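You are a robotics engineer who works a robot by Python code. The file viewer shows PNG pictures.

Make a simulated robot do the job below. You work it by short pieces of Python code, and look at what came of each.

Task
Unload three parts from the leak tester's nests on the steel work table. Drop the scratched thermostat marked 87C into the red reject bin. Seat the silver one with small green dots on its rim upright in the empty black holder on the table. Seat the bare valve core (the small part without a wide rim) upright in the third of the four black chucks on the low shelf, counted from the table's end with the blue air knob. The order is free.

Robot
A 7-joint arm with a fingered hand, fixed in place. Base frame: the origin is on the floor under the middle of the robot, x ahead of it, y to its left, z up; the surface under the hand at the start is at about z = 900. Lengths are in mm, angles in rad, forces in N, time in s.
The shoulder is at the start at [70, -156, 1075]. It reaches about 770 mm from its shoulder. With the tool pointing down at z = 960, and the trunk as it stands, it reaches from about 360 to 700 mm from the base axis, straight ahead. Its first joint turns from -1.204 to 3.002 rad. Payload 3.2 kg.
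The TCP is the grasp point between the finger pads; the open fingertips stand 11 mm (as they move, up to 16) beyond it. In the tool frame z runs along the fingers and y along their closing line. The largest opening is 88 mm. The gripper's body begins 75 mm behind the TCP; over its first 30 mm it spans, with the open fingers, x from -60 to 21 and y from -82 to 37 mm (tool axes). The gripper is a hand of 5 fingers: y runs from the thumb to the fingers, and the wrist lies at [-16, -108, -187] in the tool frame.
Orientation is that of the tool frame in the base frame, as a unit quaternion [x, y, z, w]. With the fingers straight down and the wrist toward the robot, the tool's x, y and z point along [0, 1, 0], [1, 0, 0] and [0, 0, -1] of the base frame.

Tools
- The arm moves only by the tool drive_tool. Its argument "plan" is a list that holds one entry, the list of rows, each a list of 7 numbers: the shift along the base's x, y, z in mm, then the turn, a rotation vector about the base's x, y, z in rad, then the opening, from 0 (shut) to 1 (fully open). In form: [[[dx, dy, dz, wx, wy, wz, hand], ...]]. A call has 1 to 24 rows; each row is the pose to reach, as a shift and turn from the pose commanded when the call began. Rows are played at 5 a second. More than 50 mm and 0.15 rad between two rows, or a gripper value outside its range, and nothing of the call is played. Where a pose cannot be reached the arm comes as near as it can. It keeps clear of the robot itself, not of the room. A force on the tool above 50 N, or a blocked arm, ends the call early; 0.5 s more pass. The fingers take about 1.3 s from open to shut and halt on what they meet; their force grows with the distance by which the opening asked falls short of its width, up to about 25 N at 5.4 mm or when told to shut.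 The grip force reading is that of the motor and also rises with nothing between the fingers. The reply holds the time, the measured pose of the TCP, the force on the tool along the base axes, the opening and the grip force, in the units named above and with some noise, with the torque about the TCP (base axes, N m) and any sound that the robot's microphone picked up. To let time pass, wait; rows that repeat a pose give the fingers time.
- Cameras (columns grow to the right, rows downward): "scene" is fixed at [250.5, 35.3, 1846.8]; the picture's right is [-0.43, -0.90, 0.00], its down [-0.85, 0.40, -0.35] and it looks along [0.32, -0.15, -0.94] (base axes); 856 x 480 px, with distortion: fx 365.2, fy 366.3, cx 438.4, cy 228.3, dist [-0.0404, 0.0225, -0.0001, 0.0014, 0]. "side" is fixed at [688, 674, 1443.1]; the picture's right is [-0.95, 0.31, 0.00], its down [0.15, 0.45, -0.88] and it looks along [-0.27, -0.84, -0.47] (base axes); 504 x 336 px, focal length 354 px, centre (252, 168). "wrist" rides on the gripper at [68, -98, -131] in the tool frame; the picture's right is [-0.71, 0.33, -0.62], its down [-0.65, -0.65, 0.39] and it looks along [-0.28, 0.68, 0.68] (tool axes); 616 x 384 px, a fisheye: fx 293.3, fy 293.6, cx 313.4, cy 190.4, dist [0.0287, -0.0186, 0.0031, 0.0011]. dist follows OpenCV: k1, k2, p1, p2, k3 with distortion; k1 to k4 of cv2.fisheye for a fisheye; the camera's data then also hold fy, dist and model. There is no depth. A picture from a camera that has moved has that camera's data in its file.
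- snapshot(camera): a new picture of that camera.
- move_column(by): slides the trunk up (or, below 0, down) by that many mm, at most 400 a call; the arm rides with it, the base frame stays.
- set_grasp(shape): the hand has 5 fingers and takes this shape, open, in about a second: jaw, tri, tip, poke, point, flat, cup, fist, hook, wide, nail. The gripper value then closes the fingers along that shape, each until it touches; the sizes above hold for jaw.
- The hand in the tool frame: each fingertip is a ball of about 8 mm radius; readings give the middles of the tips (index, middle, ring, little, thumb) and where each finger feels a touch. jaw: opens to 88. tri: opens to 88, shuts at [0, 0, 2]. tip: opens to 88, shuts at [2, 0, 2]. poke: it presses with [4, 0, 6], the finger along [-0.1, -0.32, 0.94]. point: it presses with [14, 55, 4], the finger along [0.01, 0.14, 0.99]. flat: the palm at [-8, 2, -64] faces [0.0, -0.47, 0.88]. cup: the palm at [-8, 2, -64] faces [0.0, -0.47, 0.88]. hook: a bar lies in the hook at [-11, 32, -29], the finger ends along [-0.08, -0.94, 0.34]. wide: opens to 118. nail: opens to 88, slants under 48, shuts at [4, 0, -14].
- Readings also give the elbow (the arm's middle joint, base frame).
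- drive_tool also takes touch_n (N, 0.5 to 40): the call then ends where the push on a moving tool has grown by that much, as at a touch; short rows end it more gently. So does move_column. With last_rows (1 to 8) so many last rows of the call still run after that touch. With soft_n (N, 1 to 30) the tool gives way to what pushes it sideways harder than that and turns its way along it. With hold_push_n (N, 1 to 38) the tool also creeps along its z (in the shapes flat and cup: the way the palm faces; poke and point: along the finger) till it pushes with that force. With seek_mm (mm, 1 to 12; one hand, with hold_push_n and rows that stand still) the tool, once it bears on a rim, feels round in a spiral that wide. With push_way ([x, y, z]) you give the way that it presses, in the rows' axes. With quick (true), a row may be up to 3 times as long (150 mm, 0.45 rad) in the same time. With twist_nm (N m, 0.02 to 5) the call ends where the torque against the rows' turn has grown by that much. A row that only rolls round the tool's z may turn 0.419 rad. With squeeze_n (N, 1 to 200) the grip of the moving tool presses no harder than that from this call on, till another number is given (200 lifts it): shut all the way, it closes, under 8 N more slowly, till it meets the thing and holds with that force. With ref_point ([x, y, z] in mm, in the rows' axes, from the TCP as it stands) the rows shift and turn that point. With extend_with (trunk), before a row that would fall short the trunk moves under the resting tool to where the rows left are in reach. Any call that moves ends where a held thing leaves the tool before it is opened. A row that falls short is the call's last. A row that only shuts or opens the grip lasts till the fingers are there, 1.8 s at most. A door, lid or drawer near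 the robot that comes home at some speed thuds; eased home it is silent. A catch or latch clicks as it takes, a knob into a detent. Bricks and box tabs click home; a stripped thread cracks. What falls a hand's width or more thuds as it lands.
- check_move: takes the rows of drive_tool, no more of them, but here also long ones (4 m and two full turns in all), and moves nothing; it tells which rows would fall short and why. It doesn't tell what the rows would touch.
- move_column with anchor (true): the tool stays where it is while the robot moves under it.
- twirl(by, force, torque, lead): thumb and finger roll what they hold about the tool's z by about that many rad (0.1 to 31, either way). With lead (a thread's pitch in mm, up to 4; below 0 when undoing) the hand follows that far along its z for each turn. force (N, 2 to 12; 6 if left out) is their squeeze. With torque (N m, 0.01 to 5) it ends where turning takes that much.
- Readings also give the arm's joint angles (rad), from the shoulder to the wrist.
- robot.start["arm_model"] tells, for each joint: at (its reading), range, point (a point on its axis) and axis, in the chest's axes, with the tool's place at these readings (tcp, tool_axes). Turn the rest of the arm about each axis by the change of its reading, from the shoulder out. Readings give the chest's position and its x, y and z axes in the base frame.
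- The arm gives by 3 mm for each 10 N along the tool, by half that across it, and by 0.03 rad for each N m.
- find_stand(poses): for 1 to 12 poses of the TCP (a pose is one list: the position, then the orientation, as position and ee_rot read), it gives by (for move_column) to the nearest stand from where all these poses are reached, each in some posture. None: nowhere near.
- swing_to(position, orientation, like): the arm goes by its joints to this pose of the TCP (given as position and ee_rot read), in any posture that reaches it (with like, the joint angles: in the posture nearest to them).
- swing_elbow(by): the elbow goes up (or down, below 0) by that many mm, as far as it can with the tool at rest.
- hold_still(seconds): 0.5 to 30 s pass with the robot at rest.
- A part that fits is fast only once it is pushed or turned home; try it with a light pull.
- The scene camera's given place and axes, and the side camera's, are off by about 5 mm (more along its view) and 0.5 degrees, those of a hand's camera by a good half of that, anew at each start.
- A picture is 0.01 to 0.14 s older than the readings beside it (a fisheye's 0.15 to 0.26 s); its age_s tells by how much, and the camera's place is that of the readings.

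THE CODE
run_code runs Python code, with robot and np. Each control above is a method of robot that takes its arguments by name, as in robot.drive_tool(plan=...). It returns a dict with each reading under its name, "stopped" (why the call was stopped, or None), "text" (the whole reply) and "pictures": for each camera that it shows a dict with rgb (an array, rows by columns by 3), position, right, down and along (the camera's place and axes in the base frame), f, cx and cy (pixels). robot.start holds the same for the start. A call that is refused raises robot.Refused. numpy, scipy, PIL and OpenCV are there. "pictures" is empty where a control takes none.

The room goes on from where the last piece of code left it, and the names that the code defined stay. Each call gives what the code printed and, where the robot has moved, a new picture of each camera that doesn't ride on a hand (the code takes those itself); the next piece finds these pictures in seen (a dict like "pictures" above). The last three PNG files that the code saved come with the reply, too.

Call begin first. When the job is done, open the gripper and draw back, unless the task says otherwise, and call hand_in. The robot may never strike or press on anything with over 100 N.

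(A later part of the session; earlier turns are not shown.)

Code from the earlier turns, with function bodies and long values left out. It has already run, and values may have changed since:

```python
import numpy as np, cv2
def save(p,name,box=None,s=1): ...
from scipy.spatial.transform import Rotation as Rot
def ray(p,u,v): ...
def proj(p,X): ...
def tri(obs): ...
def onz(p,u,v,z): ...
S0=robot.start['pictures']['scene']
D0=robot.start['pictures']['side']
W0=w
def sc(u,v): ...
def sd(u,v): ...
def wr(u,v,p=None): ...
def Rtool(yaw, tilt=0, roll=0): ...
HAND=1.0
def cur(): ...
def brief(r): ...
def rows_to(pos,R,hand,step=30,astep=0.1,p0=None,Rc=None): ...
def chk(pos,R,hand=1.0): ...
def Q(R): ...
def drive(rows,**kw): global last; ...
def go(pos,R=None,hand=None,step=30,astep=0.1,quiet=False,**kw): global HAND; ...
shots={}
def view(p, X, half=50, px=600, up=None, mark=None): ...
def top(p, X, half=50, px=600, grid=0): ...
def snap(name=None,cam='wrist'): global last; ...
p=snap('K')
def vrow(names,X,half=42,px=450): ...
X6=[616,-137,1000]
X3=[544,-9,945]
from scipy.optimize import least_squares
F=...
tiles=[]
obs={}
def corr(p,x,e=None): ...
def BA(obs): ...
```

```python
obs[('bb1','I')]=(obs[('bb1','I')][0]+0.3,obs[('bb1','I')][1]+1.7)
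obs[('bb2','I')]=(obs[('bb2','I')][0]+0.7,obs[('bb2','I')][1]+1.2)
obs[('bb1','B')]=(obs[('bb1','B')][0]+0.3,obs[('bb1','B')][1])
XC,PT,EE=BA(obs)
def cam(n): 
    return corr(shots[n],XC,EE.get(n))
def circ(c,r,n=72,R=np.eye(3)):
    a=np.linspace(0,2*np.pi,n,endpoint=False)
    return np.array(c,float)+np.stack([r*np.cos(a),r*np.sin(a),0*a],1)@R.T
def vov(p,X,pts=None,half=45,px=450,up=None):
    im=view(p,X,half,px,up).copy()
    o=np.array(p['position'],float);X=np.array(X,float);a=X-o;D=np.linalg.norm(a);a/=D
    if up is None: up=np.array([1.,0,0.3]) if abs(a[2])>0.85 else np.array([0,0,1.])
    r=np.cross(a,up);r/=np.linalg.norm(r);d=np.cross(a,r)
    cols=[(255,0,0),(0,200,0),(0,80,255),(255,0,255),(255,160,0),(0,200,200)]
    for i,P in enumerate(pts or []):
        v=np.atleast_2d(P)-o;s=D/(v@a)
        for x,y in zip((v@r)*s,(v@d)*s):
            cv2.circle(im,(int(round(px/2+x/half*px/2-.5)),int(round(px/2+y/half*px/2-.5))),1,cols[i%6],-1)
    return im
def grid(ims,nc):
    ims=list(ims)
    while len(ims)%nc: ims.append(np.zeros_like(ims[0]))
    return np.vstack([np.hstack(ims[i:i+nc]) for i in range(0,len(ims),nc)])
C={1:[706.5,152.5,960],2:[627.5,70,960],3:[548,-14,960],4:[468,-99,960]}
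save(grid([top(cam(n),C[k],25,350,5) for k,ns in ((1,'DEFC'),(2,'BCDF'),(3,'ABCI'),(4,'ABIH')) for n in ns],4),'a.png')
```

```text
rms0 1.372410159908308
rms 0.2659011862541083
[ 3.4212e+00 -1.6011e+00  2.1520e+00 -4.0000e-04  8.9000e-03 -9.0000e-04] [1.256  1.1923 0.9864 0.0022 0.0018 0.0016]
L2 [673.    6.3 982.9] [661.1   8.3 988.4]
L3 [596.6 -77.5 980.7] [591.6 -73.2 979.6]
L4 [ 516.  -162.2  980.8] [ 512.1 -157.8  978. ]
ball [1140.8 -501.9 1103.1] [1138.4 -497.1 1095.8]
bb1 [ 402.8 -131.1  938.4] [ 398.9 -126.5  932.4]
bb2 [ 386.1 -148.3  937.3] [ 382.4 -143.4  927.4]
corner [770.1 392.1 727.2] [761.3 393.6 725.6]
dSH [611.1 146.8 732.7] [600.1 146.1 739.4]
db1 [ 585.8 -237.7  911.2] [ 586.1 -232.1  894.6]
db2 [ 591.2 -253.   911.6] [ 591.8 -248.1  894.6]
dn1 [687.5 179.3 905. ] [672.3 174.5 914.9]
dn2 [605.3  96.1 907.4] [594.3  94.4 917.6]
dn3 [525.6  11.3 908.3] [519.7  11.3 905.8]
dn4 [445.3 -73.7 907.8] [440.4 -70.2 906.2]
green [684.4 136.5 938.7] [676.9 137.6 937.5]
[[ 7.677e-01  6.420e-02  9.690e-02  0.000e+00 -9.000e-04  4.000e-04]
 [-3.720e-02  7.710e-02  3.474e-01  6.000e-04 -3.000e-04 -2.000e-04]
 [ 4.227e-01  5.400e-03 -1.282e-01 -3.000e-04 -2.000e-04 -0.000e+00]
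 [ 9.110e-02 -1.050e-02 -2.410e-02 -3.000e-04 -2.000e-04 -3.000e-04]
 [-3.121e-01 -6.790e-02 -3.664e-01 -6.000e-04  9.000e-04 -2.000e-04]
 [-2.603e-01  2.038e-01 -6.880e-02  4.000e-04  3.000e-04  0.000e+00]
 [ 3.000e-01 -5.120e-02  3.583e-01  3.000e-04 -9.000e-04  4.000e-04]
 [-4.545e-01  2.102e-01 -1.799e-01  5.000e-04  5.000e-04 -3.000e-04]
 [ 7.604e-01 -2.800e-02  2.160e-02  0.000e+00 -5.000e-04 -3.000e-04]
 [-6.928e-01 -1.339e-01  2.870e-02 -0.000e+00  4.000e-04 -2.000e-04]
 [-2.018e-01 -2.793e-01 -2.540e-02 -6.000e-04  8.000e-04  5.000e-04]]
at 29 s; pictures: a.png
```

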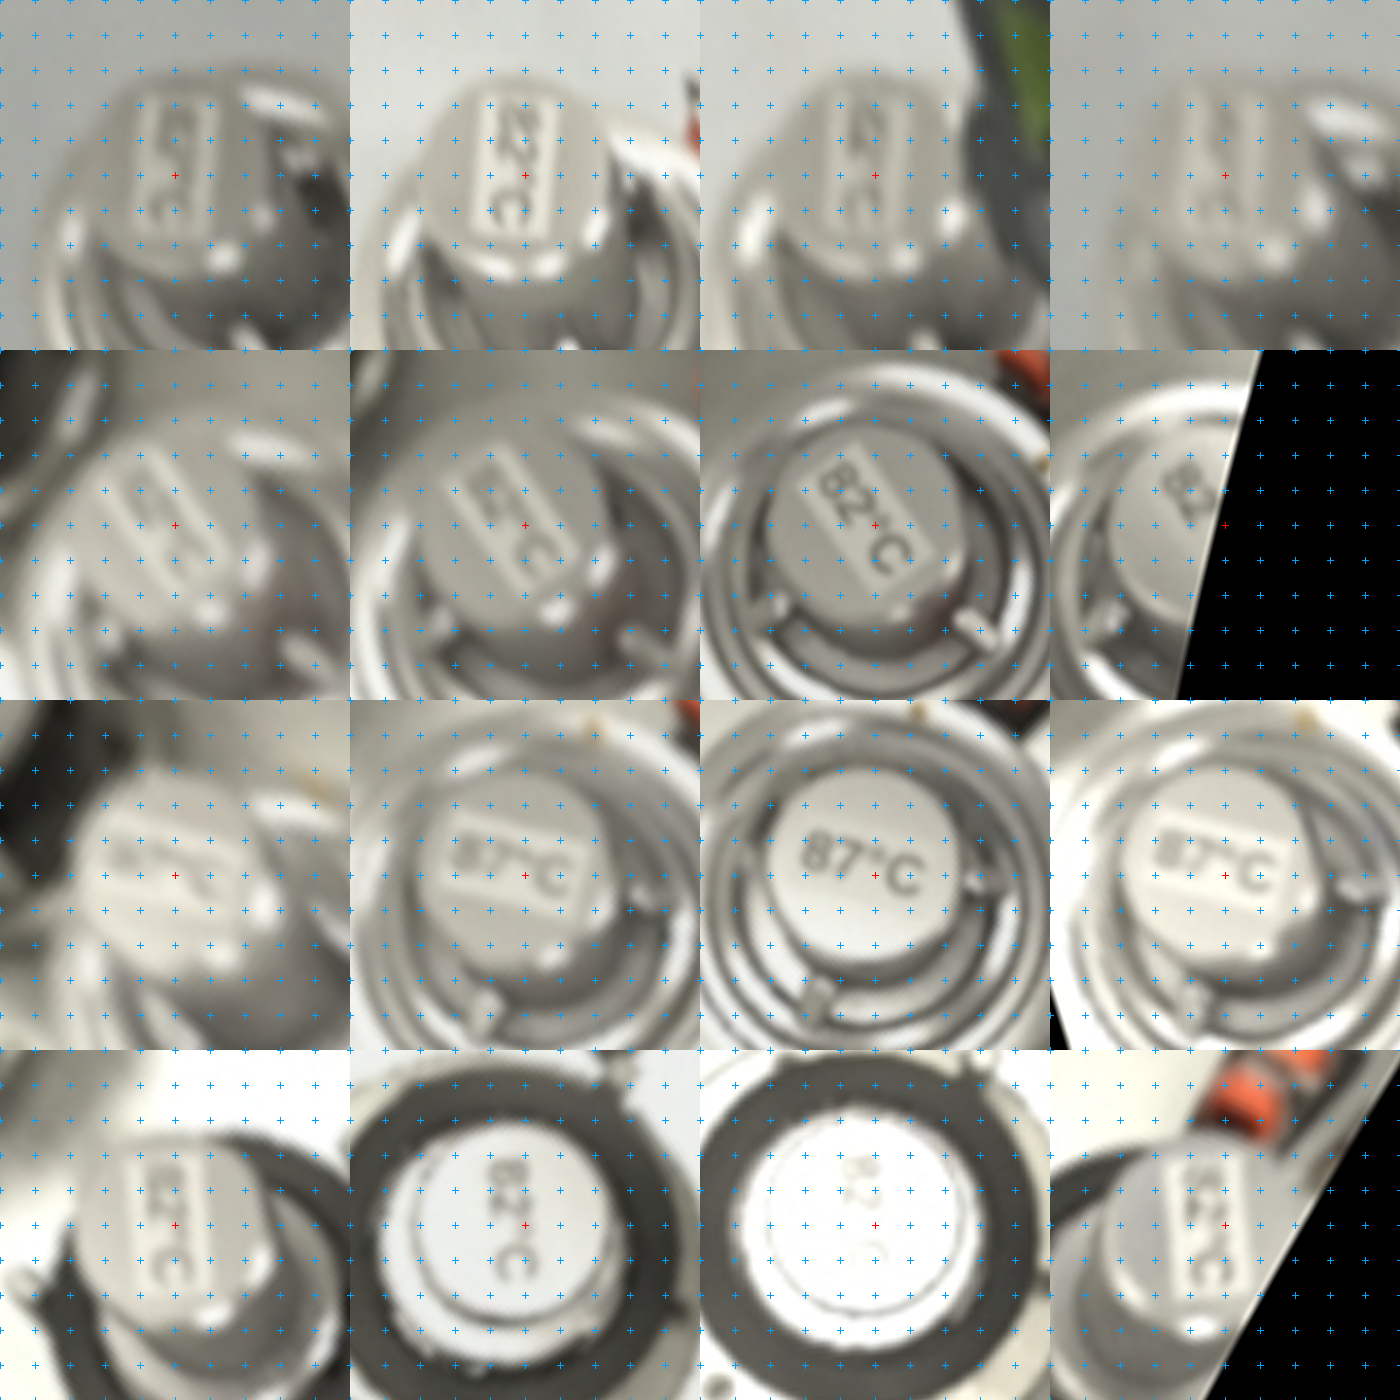

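```python
C={1:np.array([707.7,153.7,960]),2:np.array([628.6,71.8,960]),3:np.array([549.4,-12.1,960]),4:np.array([469,-97.2,959.3])}
def thermo(c): return [circ(c-[0,0,1],14,36),circ(c-[0,0,21.5],32,48),circ(c-[0,0,15],14,24),circ(c-[0,0,13],21,36)]
def core(c): return [circ(c-[0,0,1],14,36),circ(c-[0,0,23],27,48),circ(c-[0,0,15],14,24),circ(c-[0,0,15],18,36)]
ims=[vov(cam(n),C[k]-[0,0,20],thermo(C[k])) for k,n in ((1,'E'),(1,'D'),(3,'A'),(3,'C'),(2,'D'),(3,'I'))]
ims+=[vov(cam(n),C[4]-[0,0,20],core(C[4])) for n in 'ABH']
save(grid(ims,3),'a.png')
save(grid([top(cam(n),[474,-296,982],40,400,10) for n in 'JKAW']+[top(cam(n),[405,26,760],40,400,10) for n in 'HGAB']+[top(cam(n),[405,26,760],40,400,10) for n in 'CWI'],4),'b.png')
```

```text
at 29 s; pictures: a.png, b.png
```

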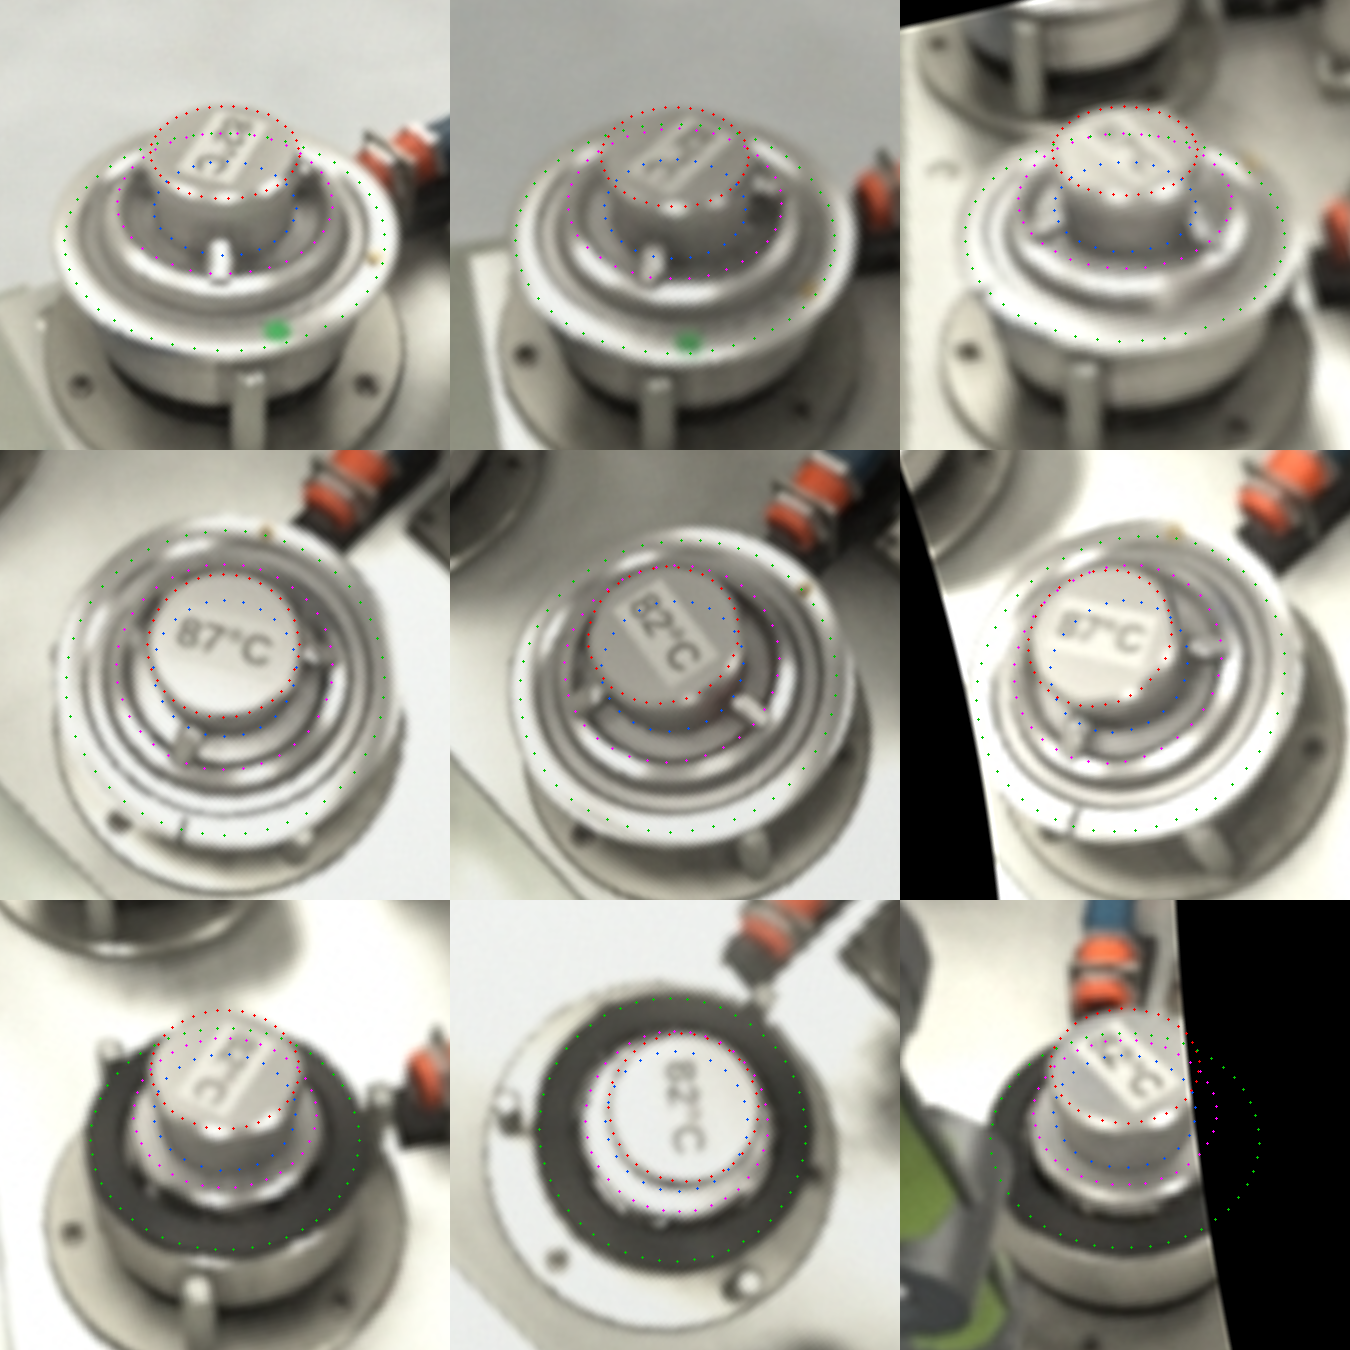

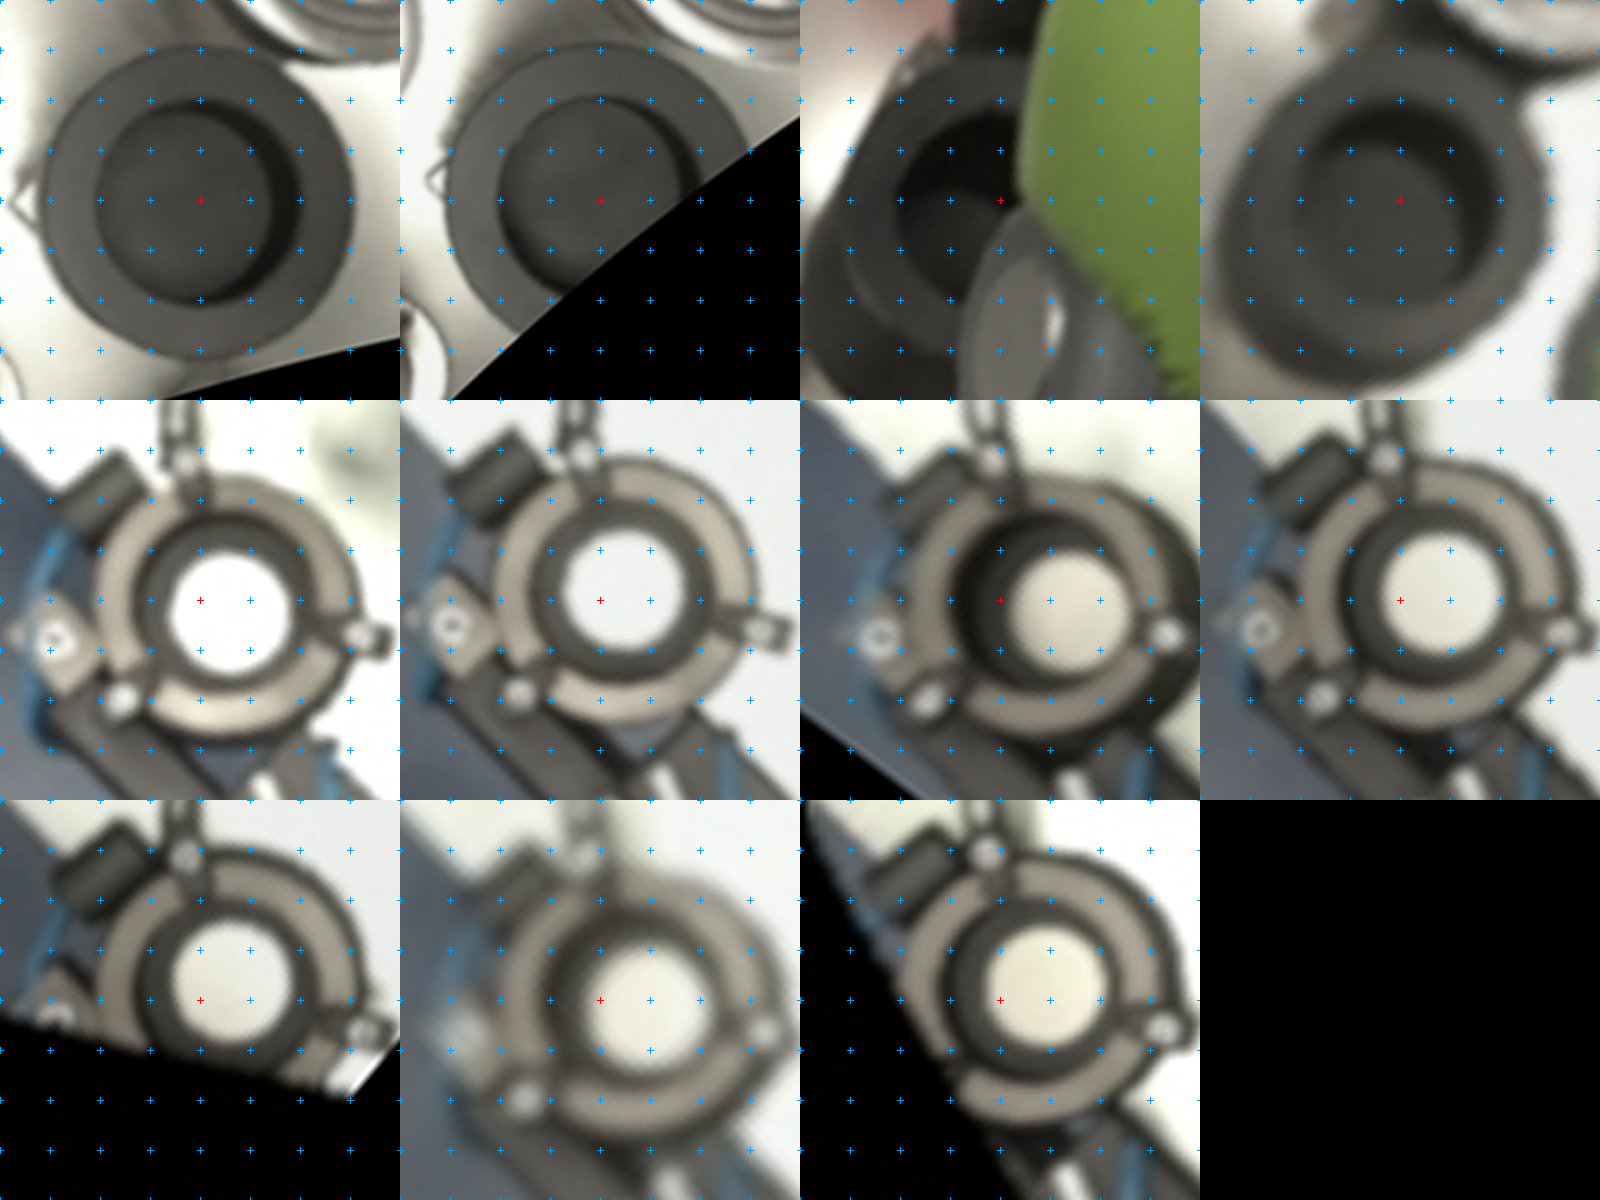

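```python
go([500,-200,1120],Rtool(10,0))
def hand(h,n=3,**kw):
    global HAND
    HAND=h
    return drive([[0,0,0,0,0,0,h]]*n,**kw)
ims=[]
for sh in ('tri','tip','nail'):
    last=robot.set_grasp(shape=sh)
    print(sh,last['gripper_width'],last['fingertips'])
    for h in (0.55,0.32,0.15):
        r=hand(h)
        print('  ',h,r['gripper_width'],r['fingertips'])
        if h==0.32:
            p=snap(sh);ims.append(p['rgb'])
            s=robot.snapshot(camera='side')['pictures']['side'];u,v=proj(s,cur()[0]+[0,0,40])[0].astype(int)
            ims.append(cv2.resize(s['rgb'][v-48:v+48,u-77:u+77],(616,384),interpolation=cv2.INTER_CUBIC))
save(grid(ims,2),'a.png')
print(r['text'])
```

```text
stopped: None {'t': 31.2, 'position': [499.4, -198.0, 1120.1], 'ft_force': [-0.8, 1.0, 0.4], 'moment': [0.01, -0.02, 0.02], 'gripper_width': 87.9, 'grip_force': 0.0, 'joint angles': [2.407, 1.126, 1.309, 1.707, -1.412, -1.424, 0.414], 'elbow': [162.4, -368.2, 1168.2], 'chest position': [-0.0, -1.1, 1075.4]}
tri 88.0 [[10.0, 50.2, -1.2], [-10.2, 51.8, 3.4], [-29.0, -3.7, -42.4], [-42.0, -7.5, -47.1], [-0.3, -52.6, 2.0]]
   0.55 47.5 [[8.8, 32.1, 3.3], [-10.0, 31.1, 2.6], [-27.3, -4.3, -47.4], [-41.9, -7.1, -52.7], [-0.5, -33.1, 2.2]]
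   0.32 28.7 [[9.0, 22.5, 2.8], [-9.7, 21.5, 3.6], [-27.3, -4.3, -47.4], [-41.9, -7.1, -52.7], [-0.1, -21.0, 1.9]]
   0.15 13.9 [[9.0, 14.4, 1.9], [-9.2, 14.2, 2.5], [-27.8, -2.8, -48.6], [-41.8, -6.6, -52.4], [-0.3, -15.5, 1.8]]
tip 85.0 [[2.4, 47.9, -1.2], [-10.2, -2.3, -37.8], [-27.8, -2.8, -48.6], [-41.8, -6.6, -52.4], [0.6, -51.3, 2.8]]
   0.55 47.9 [[1.0, 31.6, 1.6], [-9.2, 0.0, -39.6], [-27.8, -2.8, -48.6], [-41.8, -6.6, -52.4], [0.4, -34.2, 3.3]]
   0.32 22.4 [[2.6, 18.2, 1.7], [-9.2, 0.0, -39.6], [-28.0, -4.1, -46.9], [-41.8, -6.6, -52.4], [-0.4, -22.3, 2.0]]
   0.15 13.5 [[3.0, 14.9, 2.4], [-9.2, 0.0, -39.6], [-28.0, -4.1, -46.9], [-41.8, -6.6, -52.4], [0.4, -15.0, 1.7]]
nail 88.1 [[1.7, 48.7, -2.5], [-9.2, 0.0, -39.6], [-28.0, -4.1, -46.9], [-41.8, -6.6, -52.4], [-0.3, -50.6, 2.9]]
   0.55 48.5 [[3.1, 31.6, -12.9], [-10.2, -0.8, -40.2], [-28.0, -4.1, -46.9], [-41.8, -6.6, -52.4], [2.2, -31.4, -13.1]]
   0.32 28.0 [[4.0, 22.8, -13.0], [-10.2, -0.8, -40.2], [-28.0, -4.1, -46.9], [-41.8, -6.6, -52.4], [1.3, -23.4, -14.1]]
   0.15 13.2 [[4.5, 14.5, -13.1], [-10.2, -0.8, -40.2], [-28.0, -4.1, -46.9], [-41.8, -6.6, -52.4], [3.5, -15.5, -14.3]]
t: 54.6
position: [499.4, -198.0, 1120.2]
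ee_rot: [0.643, 0.766, -0.003, 0.001]
ft_force: [0.5, 0.1, 0.1]
mean force: [-0.11, -0.17, -0.05]
moment: [0.02, 0.0, 0.02]
gripper_width: 13.2
grip_force: 0.1
shape: nail
fingertips: [[4.5, 14.5, -13.1], [-10.2, -0.8, -40.2], [-28.0, -4.1, -46.9], [-41.8, -6.6, -52.4], [3.5, -15.5, -14.3]]
joint angles: [2.407, 1.126, 1.309, 1.707, -1.412, -1.424, 0.414]
elbow: [162.4, -368.2, 1168.2]
joints allow a turn about the tool's z of: [2.269, -1.571]
trunk travel left (down, up): [-700.0, 140.0]
chest position: [-0.0, -1.1, 1075.4]
chest axes: [[1.0, 0.0, -0.0005], [0.0, 1.0, 0.0015], [0.0005, -0.0015, 1.0]]
at 55 s; pictures: scene, side, a.png
```

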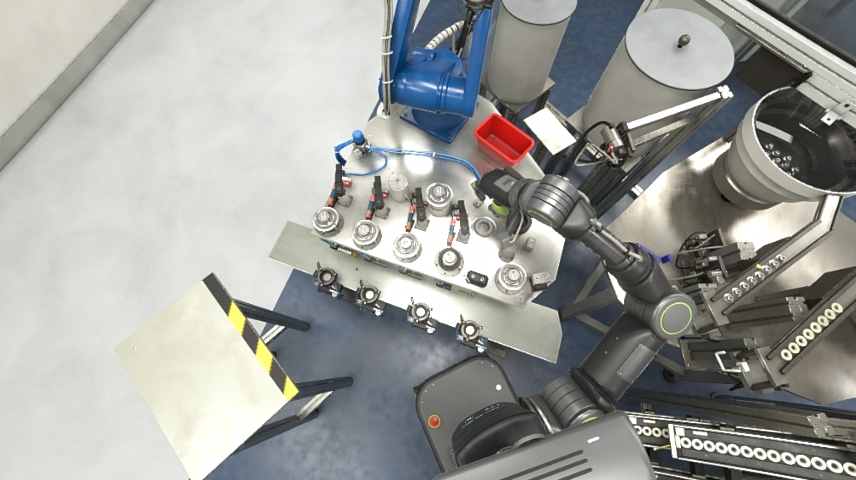

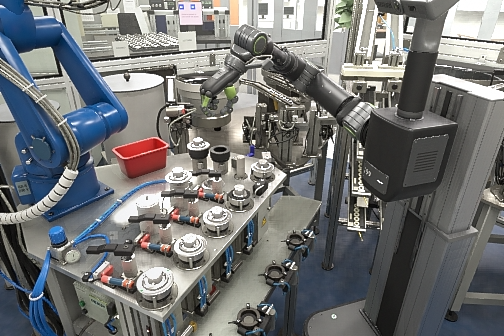

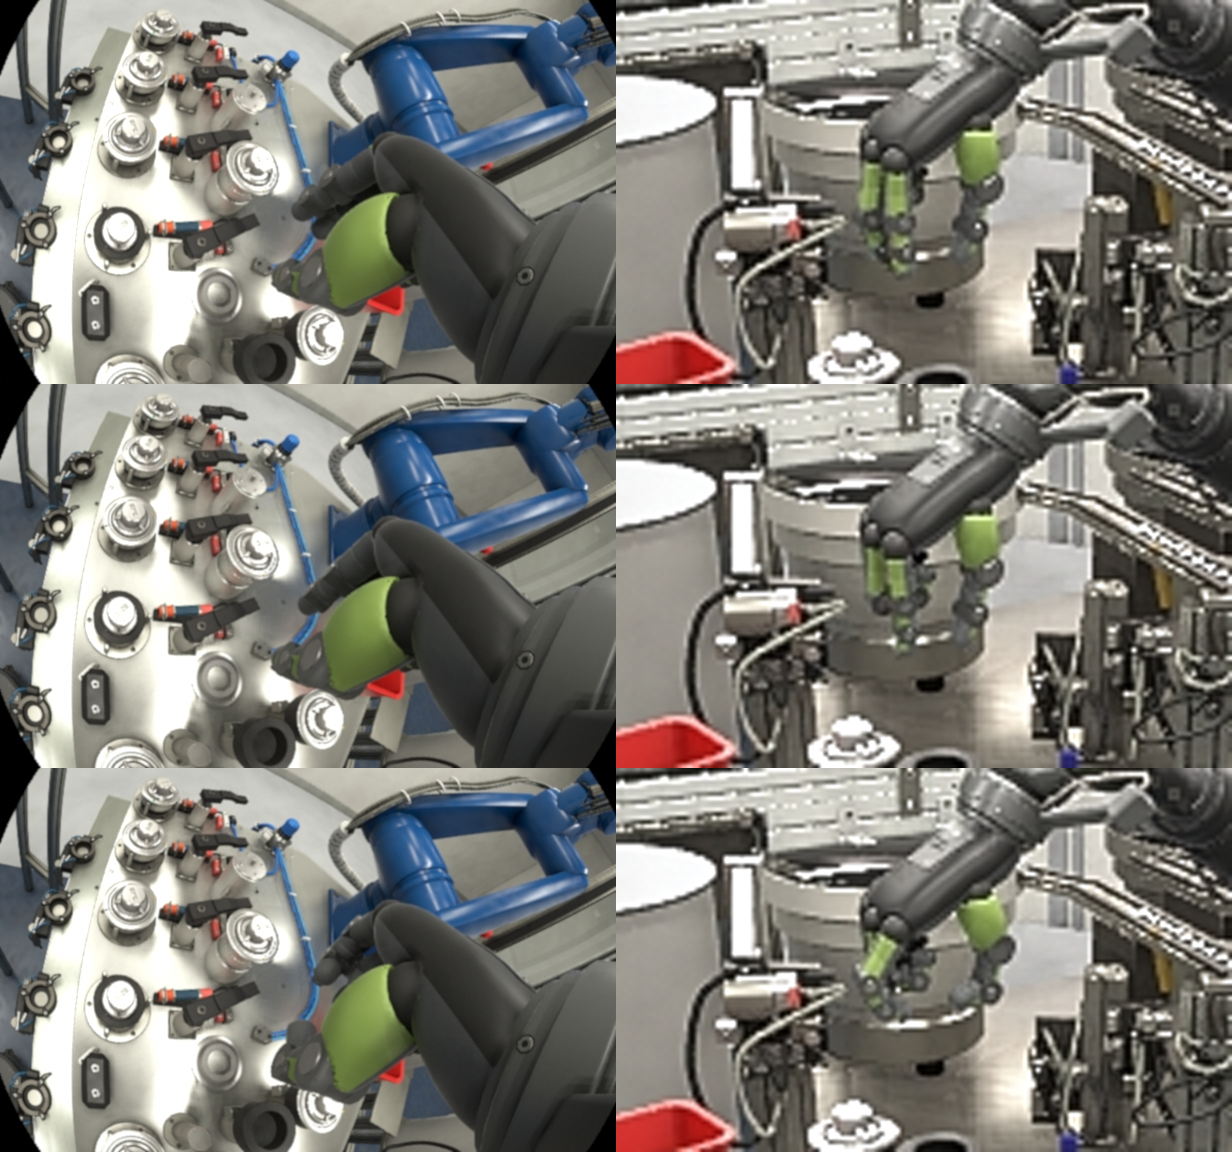

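```python
save(grid([top(p,[695,-378,985],120,480,20) for p in (cam('J'),cam('I'),cam('K'),cam('W'),S0,D0)],3),'a.png')
```

```text
at 55 s; pictures: a.png
```

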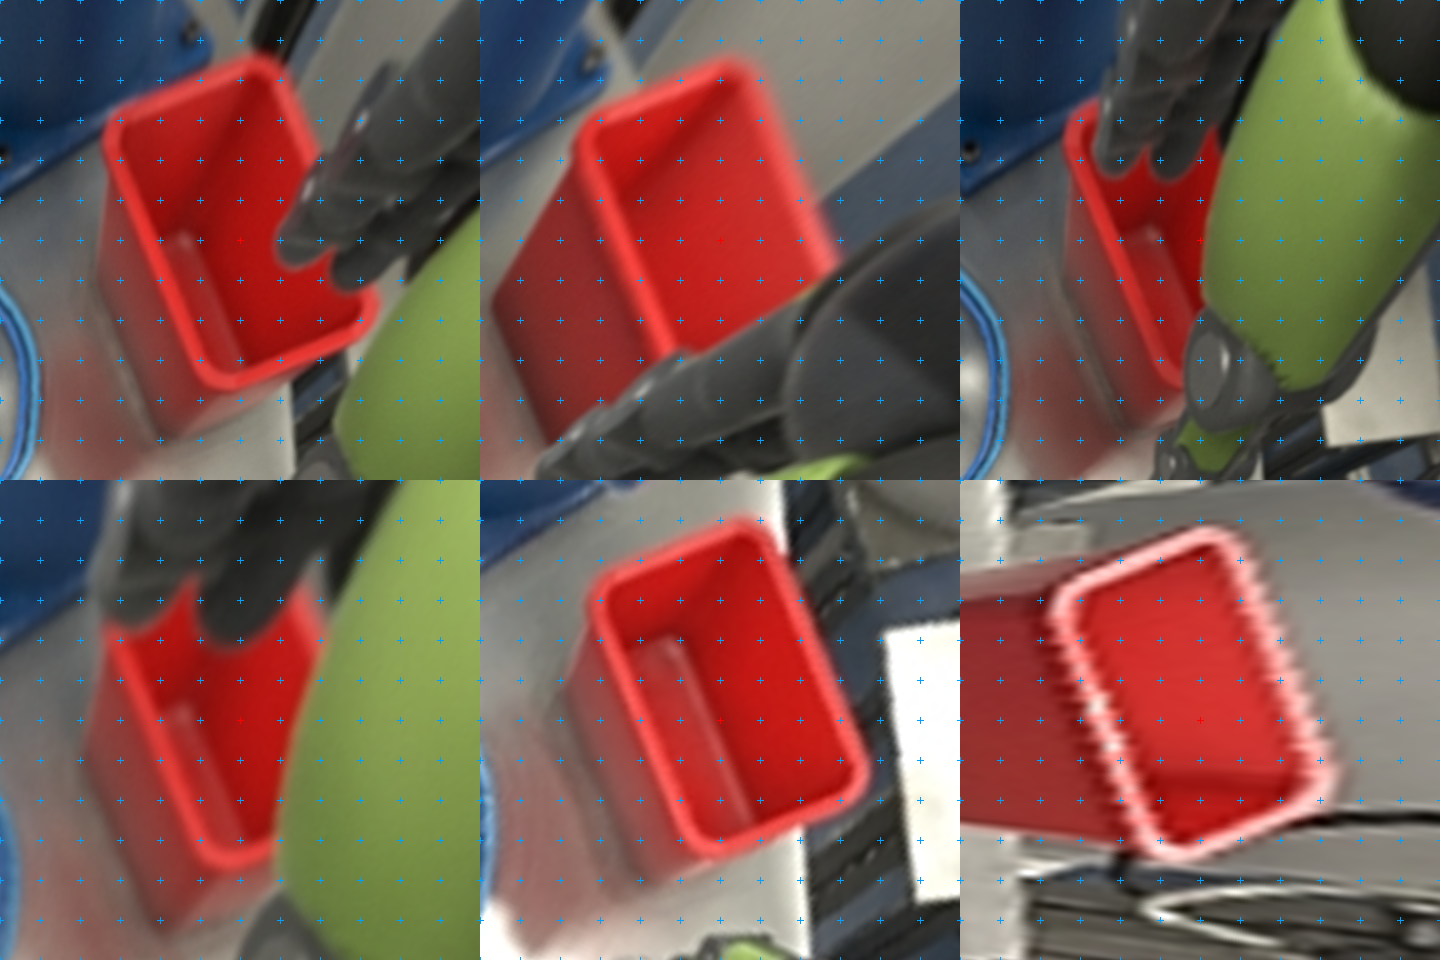

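```python
last=robot.set_grasp(shape='tri');HAND=0.6
def err(pos,R):
    p,Rc=cur();return np.array(pos,float)-p,Rot.from_matrix(R@Rc.T).as_rotvec()
def fine(pos,R,tol=0.7,n=3,**kw):
    global last
    for i in range(n):
        e,w=err(pos,R)
        if np.linalg.norm(e)<tol and np.linalg.norm(w)<0.008: break
        drive([[*e,*w,HAND]]*2,**kw)
    e,w=err(pos,R);print('left',e.round(1),w.round(3))
R3=Rtool(28,0)
G3=C[3]-1.1*R3[:,1]
go([540,-40,1080],R3)
go([G3[0],G3[1],990],R3,step=15);fine([G3[0],G3[1],990],R3)
p=snap('L')
save(p,'a.png',None,2)
def tips():
    p,R=cur();return p+np.array(last['fingertips'])@R.T
def thermo(c): return [circ(c-[0,0,1],14,36),circ(c-[0,0,22.5],34.5,48)]
save(np.hstack([vov(cam('L'),C[3]+[0,0,5],thermo(C[3])+[tips()],60,700),top(cam('L'),C[3],25,700,5)]),'b.png')
print(tips().round(1))
```

```text
stopped: None {'t': 57.4, 'position': [541.7, -42.3, 1081.6], 'ft_force': [-0.4, 0.0, 0.1], 'moment': [0.0, 0.02, 0.0], 'gripper_width': 53.0, 'grip_force': 0.1, 'joint angles': [2.231, 0.735, 1.323, 1.56, -1.299, -1.168, 0.351], 'elbow': [232.3, -300.7, 1193.0], 'chest position': [0.1, -1.0, 1075.0]}
stopped: None {'t': 59.4, 'position': [548.2, -10.4, 989.0], 'ft_force': [0.2, 0.4, 0.0], 'moment': [0.02, -0.01, 0.0], 'gripper_width': 53.0, 'grip_force': 0.0, 'joint angles': [2.114, 0.71, 1.222, 1.693, -1.47, -0.958, 0.508], 'elbow': [250.1, -298.4, 1171.5], 'chest position': [0.3, -0.6, 1075.2]}
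left [ 0.1 -0.4  0. ] [ 0.004 -0.     0.   ]
[[ 573.7   12.2  986.6]
 [ 582.3   -4.2  986.6]
 [ 557.8  -38.6 1037. ]
 [ 562.1  -52.  1042.6]
 [ 517.7  -28.9  987.3]]
at 62 s; pictures: scene, side, a.png, b.png
```

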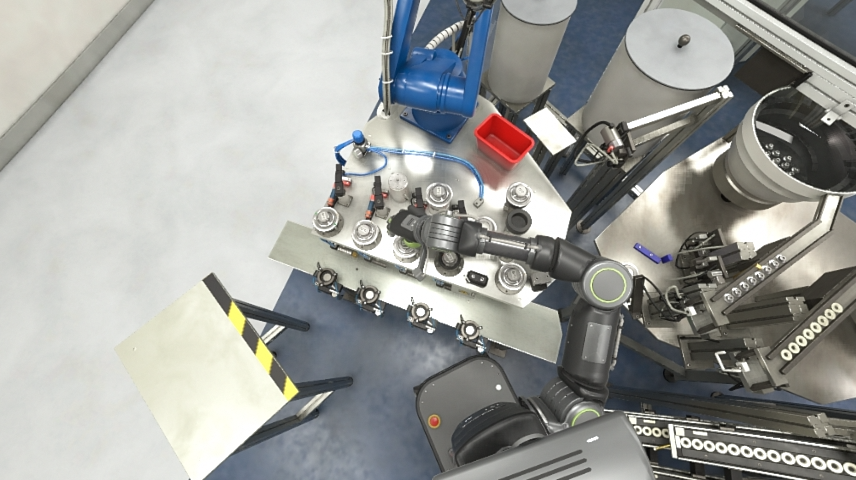

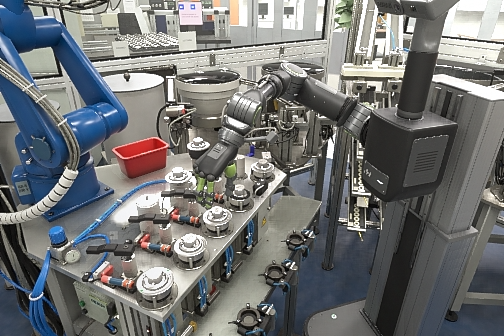

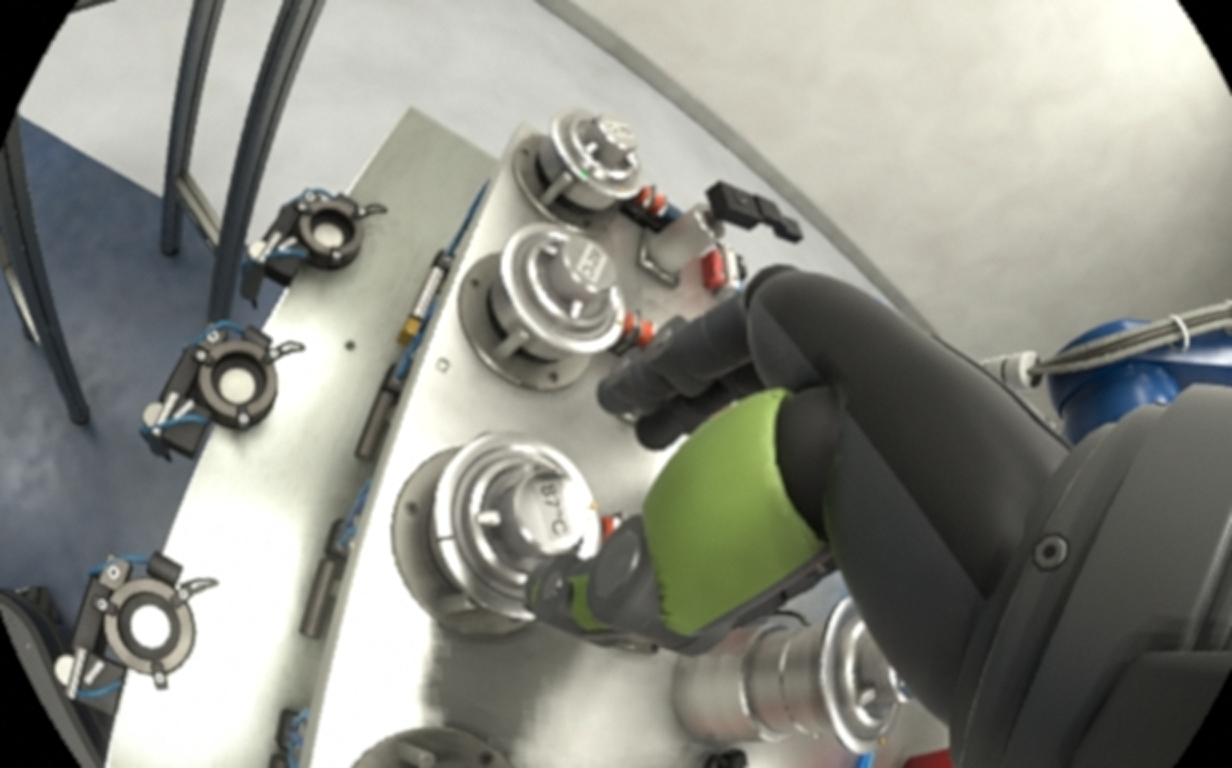

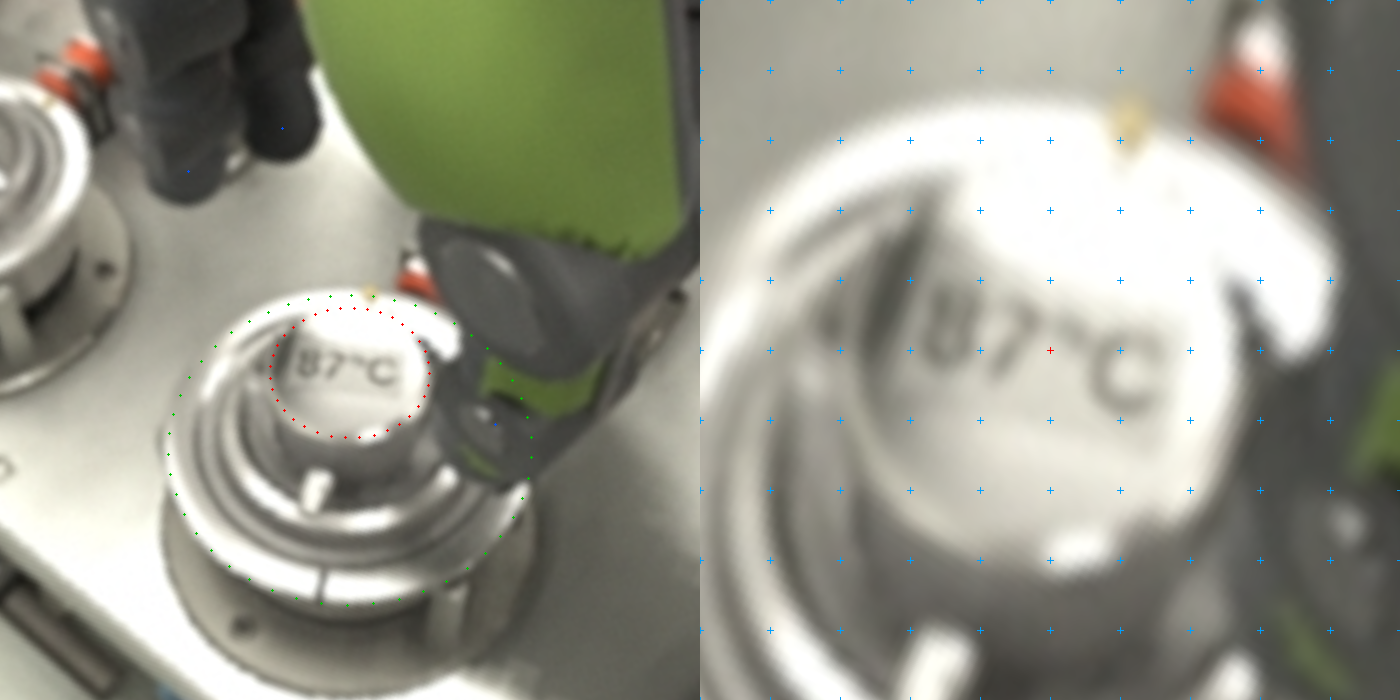

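```python
hand(0.45)
r=go([G3[0],G3[1],968],R3,step=8,touch_n=3)
fine([G3[0],G3[1],968],R3)
r=go([G3[0],G3[1],957.5],R3,step=3,touch_n=3)
print(r['text'])
print(tips().round(1))
p=snap('M')
save(vov(cam('M'),C[3]+[0,0,0],thermo(C[3])+[tips()],60,700),'b.png')
```

```text
stopped: None {'t': 64.5, 'position': [548.2, -13.3, 965.2], 'ft_force': [1.0, 0.1, -0.2], 'moment': [0.02, 0.03, -0.01], 'gripper_width': 37.9, 'grip_force': 0.0, 'joint angles': [2.07, 0.724, 1.21, 1.717, -1.525, -0.925, 0.543], 'elbow': [251.9, -299.2, 1165.5], 'chest position': [0.4, -0.9, 1075.2]}
left [-2.6 -0.2  0.7] [-0.     0.007  0.002]
stopped: None {'t': 67.7, 'position': [548.7, -13.6, 957.5], 'ft_force': [-0.3, -0.9, 0.3], 'moment': [-0.02, -0.02, 0.0], 'gripper_width': 37.9, 'grip_force': 0.0, 'joint angles': [2.059, 0.724, 1.196, 1.716, -1.527, -0.902, 0.532], 'elbow': [253.9, -297.8, 1161.0], 'chest position': [-0.0, -0.9, 1074.7]}
t: 67.7
position: [548.7, -13.6, 957.5]
ee_rot: [0.512, 0.859, 0.001, -0.003]
ft_force: [-0.3, -0.9, 0.3]
moment: [-0.02, -0.02, 0.0]
gripper_width: 37.9
grip_force: 0.0
shape: tri
fingertips: [[9.0, 26.2, 2.9], [-8.9, 28.0, 2.9], [-28.0, -4.1, -46.9], [-41.8, -6.6, -52.4], [-0.1, -27.5, 3.2]]
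joint angles: [2.059, 0.724, 1.196, 1.716, -1.527, -0.902, 0.532]
elbow: [253.9, -297.8, 1161.0]
joints allow a turn about the tool's z of: [2.269, -1.571]
trunk travel left (down, up): [-700.0, 140.0]
chest position: [-0.0, -0.9, 1074.7]
chest axes: [[1.0, 0.0, -0.0009], [0.0, 1.0, 0.001], [0.0009, -0.001, 1.0]]
[[ 567.5    6.8  954.6]
 [ 577.6   -8.1  954.5]
 [ 558.6  -40.4 1004.2]
 [ 563.   -53.8 1009.6]
 [ 524.5  -26.8  954.3]]
at 68 s; pictures: scene, side, b.png
```

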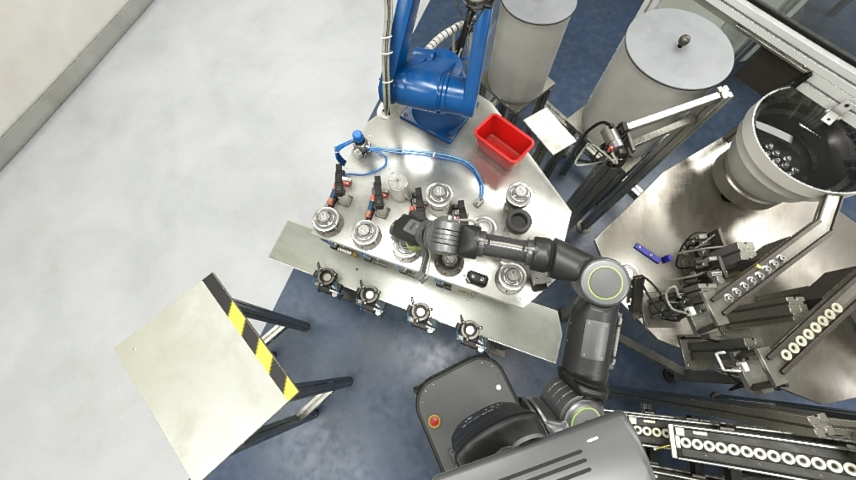

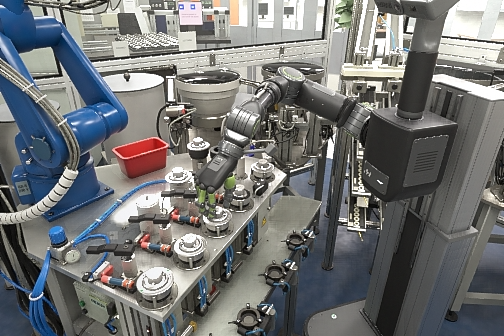

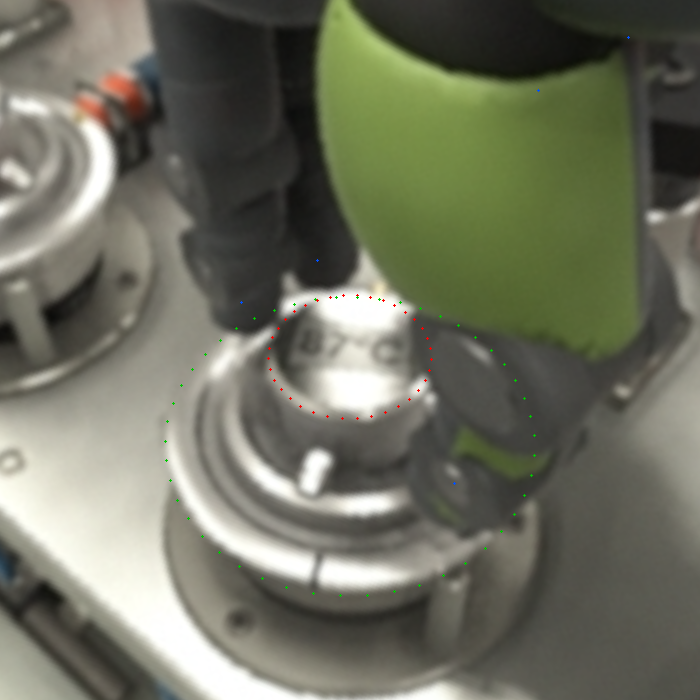

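```python
r=hand(0.0,4,squeeze_n=14)
print(r['text'])
r=drive([[0,0,z,0,0,0,0] for z in (2,4,7,10)],touch_n=10)
print(r['text'])
p=snap('N');brief(last)
save(vov(cam('N'),C[3]+[0,0,0],thermo(C[3]+[0,0,10])+[tips()],60,700),'b.png')
```

```text
t: 70.7
position: [547.9, -14.0, 957.8]
ee_rot: [0.512, 0.859, 0.001, -0.003]
ft_force: [-0.1, 1.0, 0.3]
mean force: [-0.12, 0.17, 0.0]
moment: [-0.04, -0.02, -0.01]
gripper_width: 26.0
grip_force: 9.4
shape: tri
fingertips: [[8.8, 19.2, 3.3], [-10.6, 19.3, 3.7], [-28.0, -4.1, -55.2], [-40.7, -7.5, -58.7], [0.4, -18.7, 1.8]]
touch: [[6.5, 15.0, 3.1], [-7.8, 13.7, 3.0], -, -, [-1.1, -12.9, 2.2]]
joint angles: [2.059, 0.726, 1.194, 1.721, -1.529, -0.902, 0.536]
elbow: [252.9, -300.8, 1163.1]
joints allow a turn about the tool's z of: [2.269, -1.571]
trunk travel left (down, up): [-700.0, 140.0]
chest position: [0.1, -0.9, 1074.7]
chest axes: [[1.0, 0.0, -0.001], [0.0, 1.0, 0.001], [0.001, -0.001, 1.0]]
t: 72.1
position: [549.0, -13.9, 967.2]
ee_rot: [0.512, 0.859, 0.001, -0.003]
ft_force: [0.5, 0.5, -1.0]
moment: [0.05, 0.01, -0.04]
gripper_width: 23.2
grip_force: 14.2
shape: tri
fingertips: [[8.8, 19.2, 3.3], [-10.6, 19.3, 3.7], [-28.3, -3.0, -56.1], [-42.2, -6.8, -59.4], [0.4, -18.7, 1.8]]
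touch: [[5.9, 13.7, 1.3], [-7.1, 13.8, 3.2], -, -, [-1.2, -13.2, 1.6]]
joint angles: [2.077, 0.726, 1.203, 1.712, -1.506, -0.922, 0.52]
elbow: [254.7, -300.8, 1165.5]
joints allow a turn about the tool's z of: [2.269, -1.571]
trunk travel left (down, up): [-700.0, 140.0]
chest position: [0.1, -0.9, 1074.7]
chest axes: [[1.0, 0.0, -0.001], [0.0, 1.0, 0.001], [0.001, -0.001, 1.0]]
stopped: None {'t': 72.7, 'position': [548.9, -13.7, 966.9], 'ft_force': [0.0, 0.5, 0.0], 'moment': [0.0, -0.01, 0.0], 'gripper_width': 22.1, 'grip_force': 14.1, 'joint angles': [2.077, 0.726, 1.203, 1.712, -1.506, -0.92, 0.52], 'elbow': [253.6, -302.4, 1163.3], 'chest position': [0.1, -0.9, 1074.7]}
at 73 s; pictures: scene, side, b.png
```

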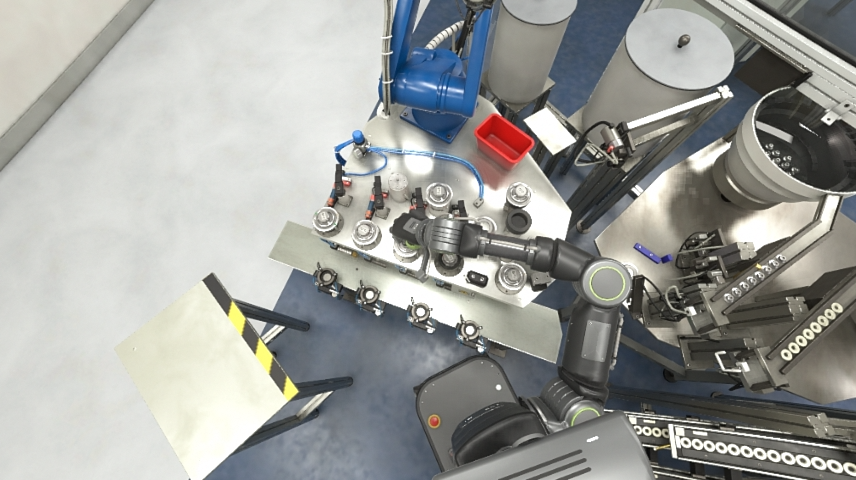

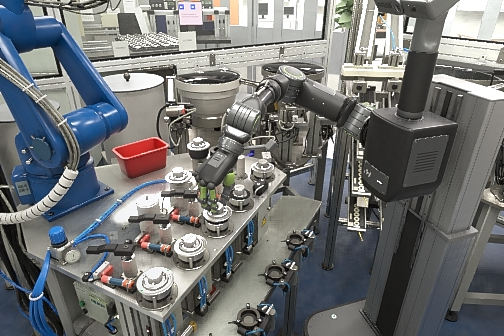

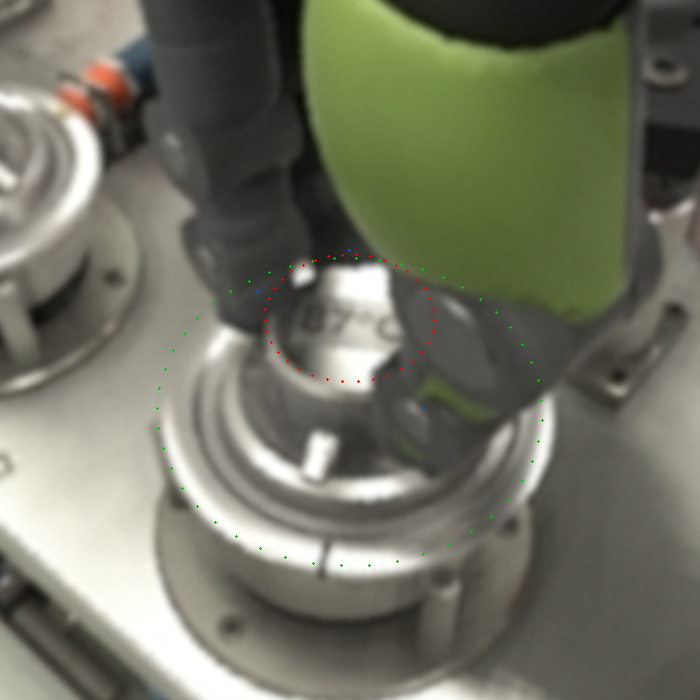

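```python
for i in range(3):
    r=robot.hold_still(seconds=1.5);last=r
    print(r['gripper_width'],r['grip_force'],r.get('mean force'),r['fingertips'],r.get('touch'))
p=snap('O');brief(last)
save(np.hstack([vov(cam(n),C[3]+[0,0,0],thermo(C[3]+[0,0,9])+[tips()],50,700) for n in 'NO']),'b.png')
```

```text
22.1 14.1 [0.2, 0.39, -0.96] [[9.1, 18.2, 2.8], [-9.9, 18.0, 2.7], [-28.3, -3.0, -56.1], [-42.8, -4.9, -60.2], [0.4, -18.7, 1.8]] [[5.6, 14.0, 0.8], [-6.8, 12.7, 2.6], None, None, [-1.1, -14.4, 1.6]]
21.9 13.9 [0.26, 0.71, -0.99] [[9.1, 18.2, 2.8], [-9.9, 18.0, 2.7], [-28.3, -3.0, -56.1], [-42.8, -4.9, -60.2], [-1.6, -18.9, 1.1]] [[5.5, 14.1, 1.0], [-6.5, 13.9, 3.1], None, None, [-1.2, -13.4, 1.4]]
21.9 13.9 [0.22, 0.52, -0.52] [[9.1, 18.2, 2.8], [-9.9, 18.0, 2.7], [-28.3, -3.0, -56.1], [-42.8, -4.9, -60.2], [0.5, -20.3, 1.8]] [[5.3, 13.7, 1.4], [-6.8, 12.7, 2.3], None, None, [-1.7, -13.6, 2.0]]
stopped: None {'t': 77.8, 'position': [547.9, -14.8, 967.6], 'ft_force': [-0.5, 1.0, -1.3], 'moment': [0.0, -0.02, -0.02], 'gripper_width': 21.9, 'grip_force': 14.1, 'joint angles': [2.077, 0.728, 1.203, 1.71, -1.504, -0.922, 0.518], 'elbow': [252.0, -300.6, 1164.2], 'chest position': [0.1, -0.8, 1074.7]}
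at 78 s; pictures: scene, side, b.png
```

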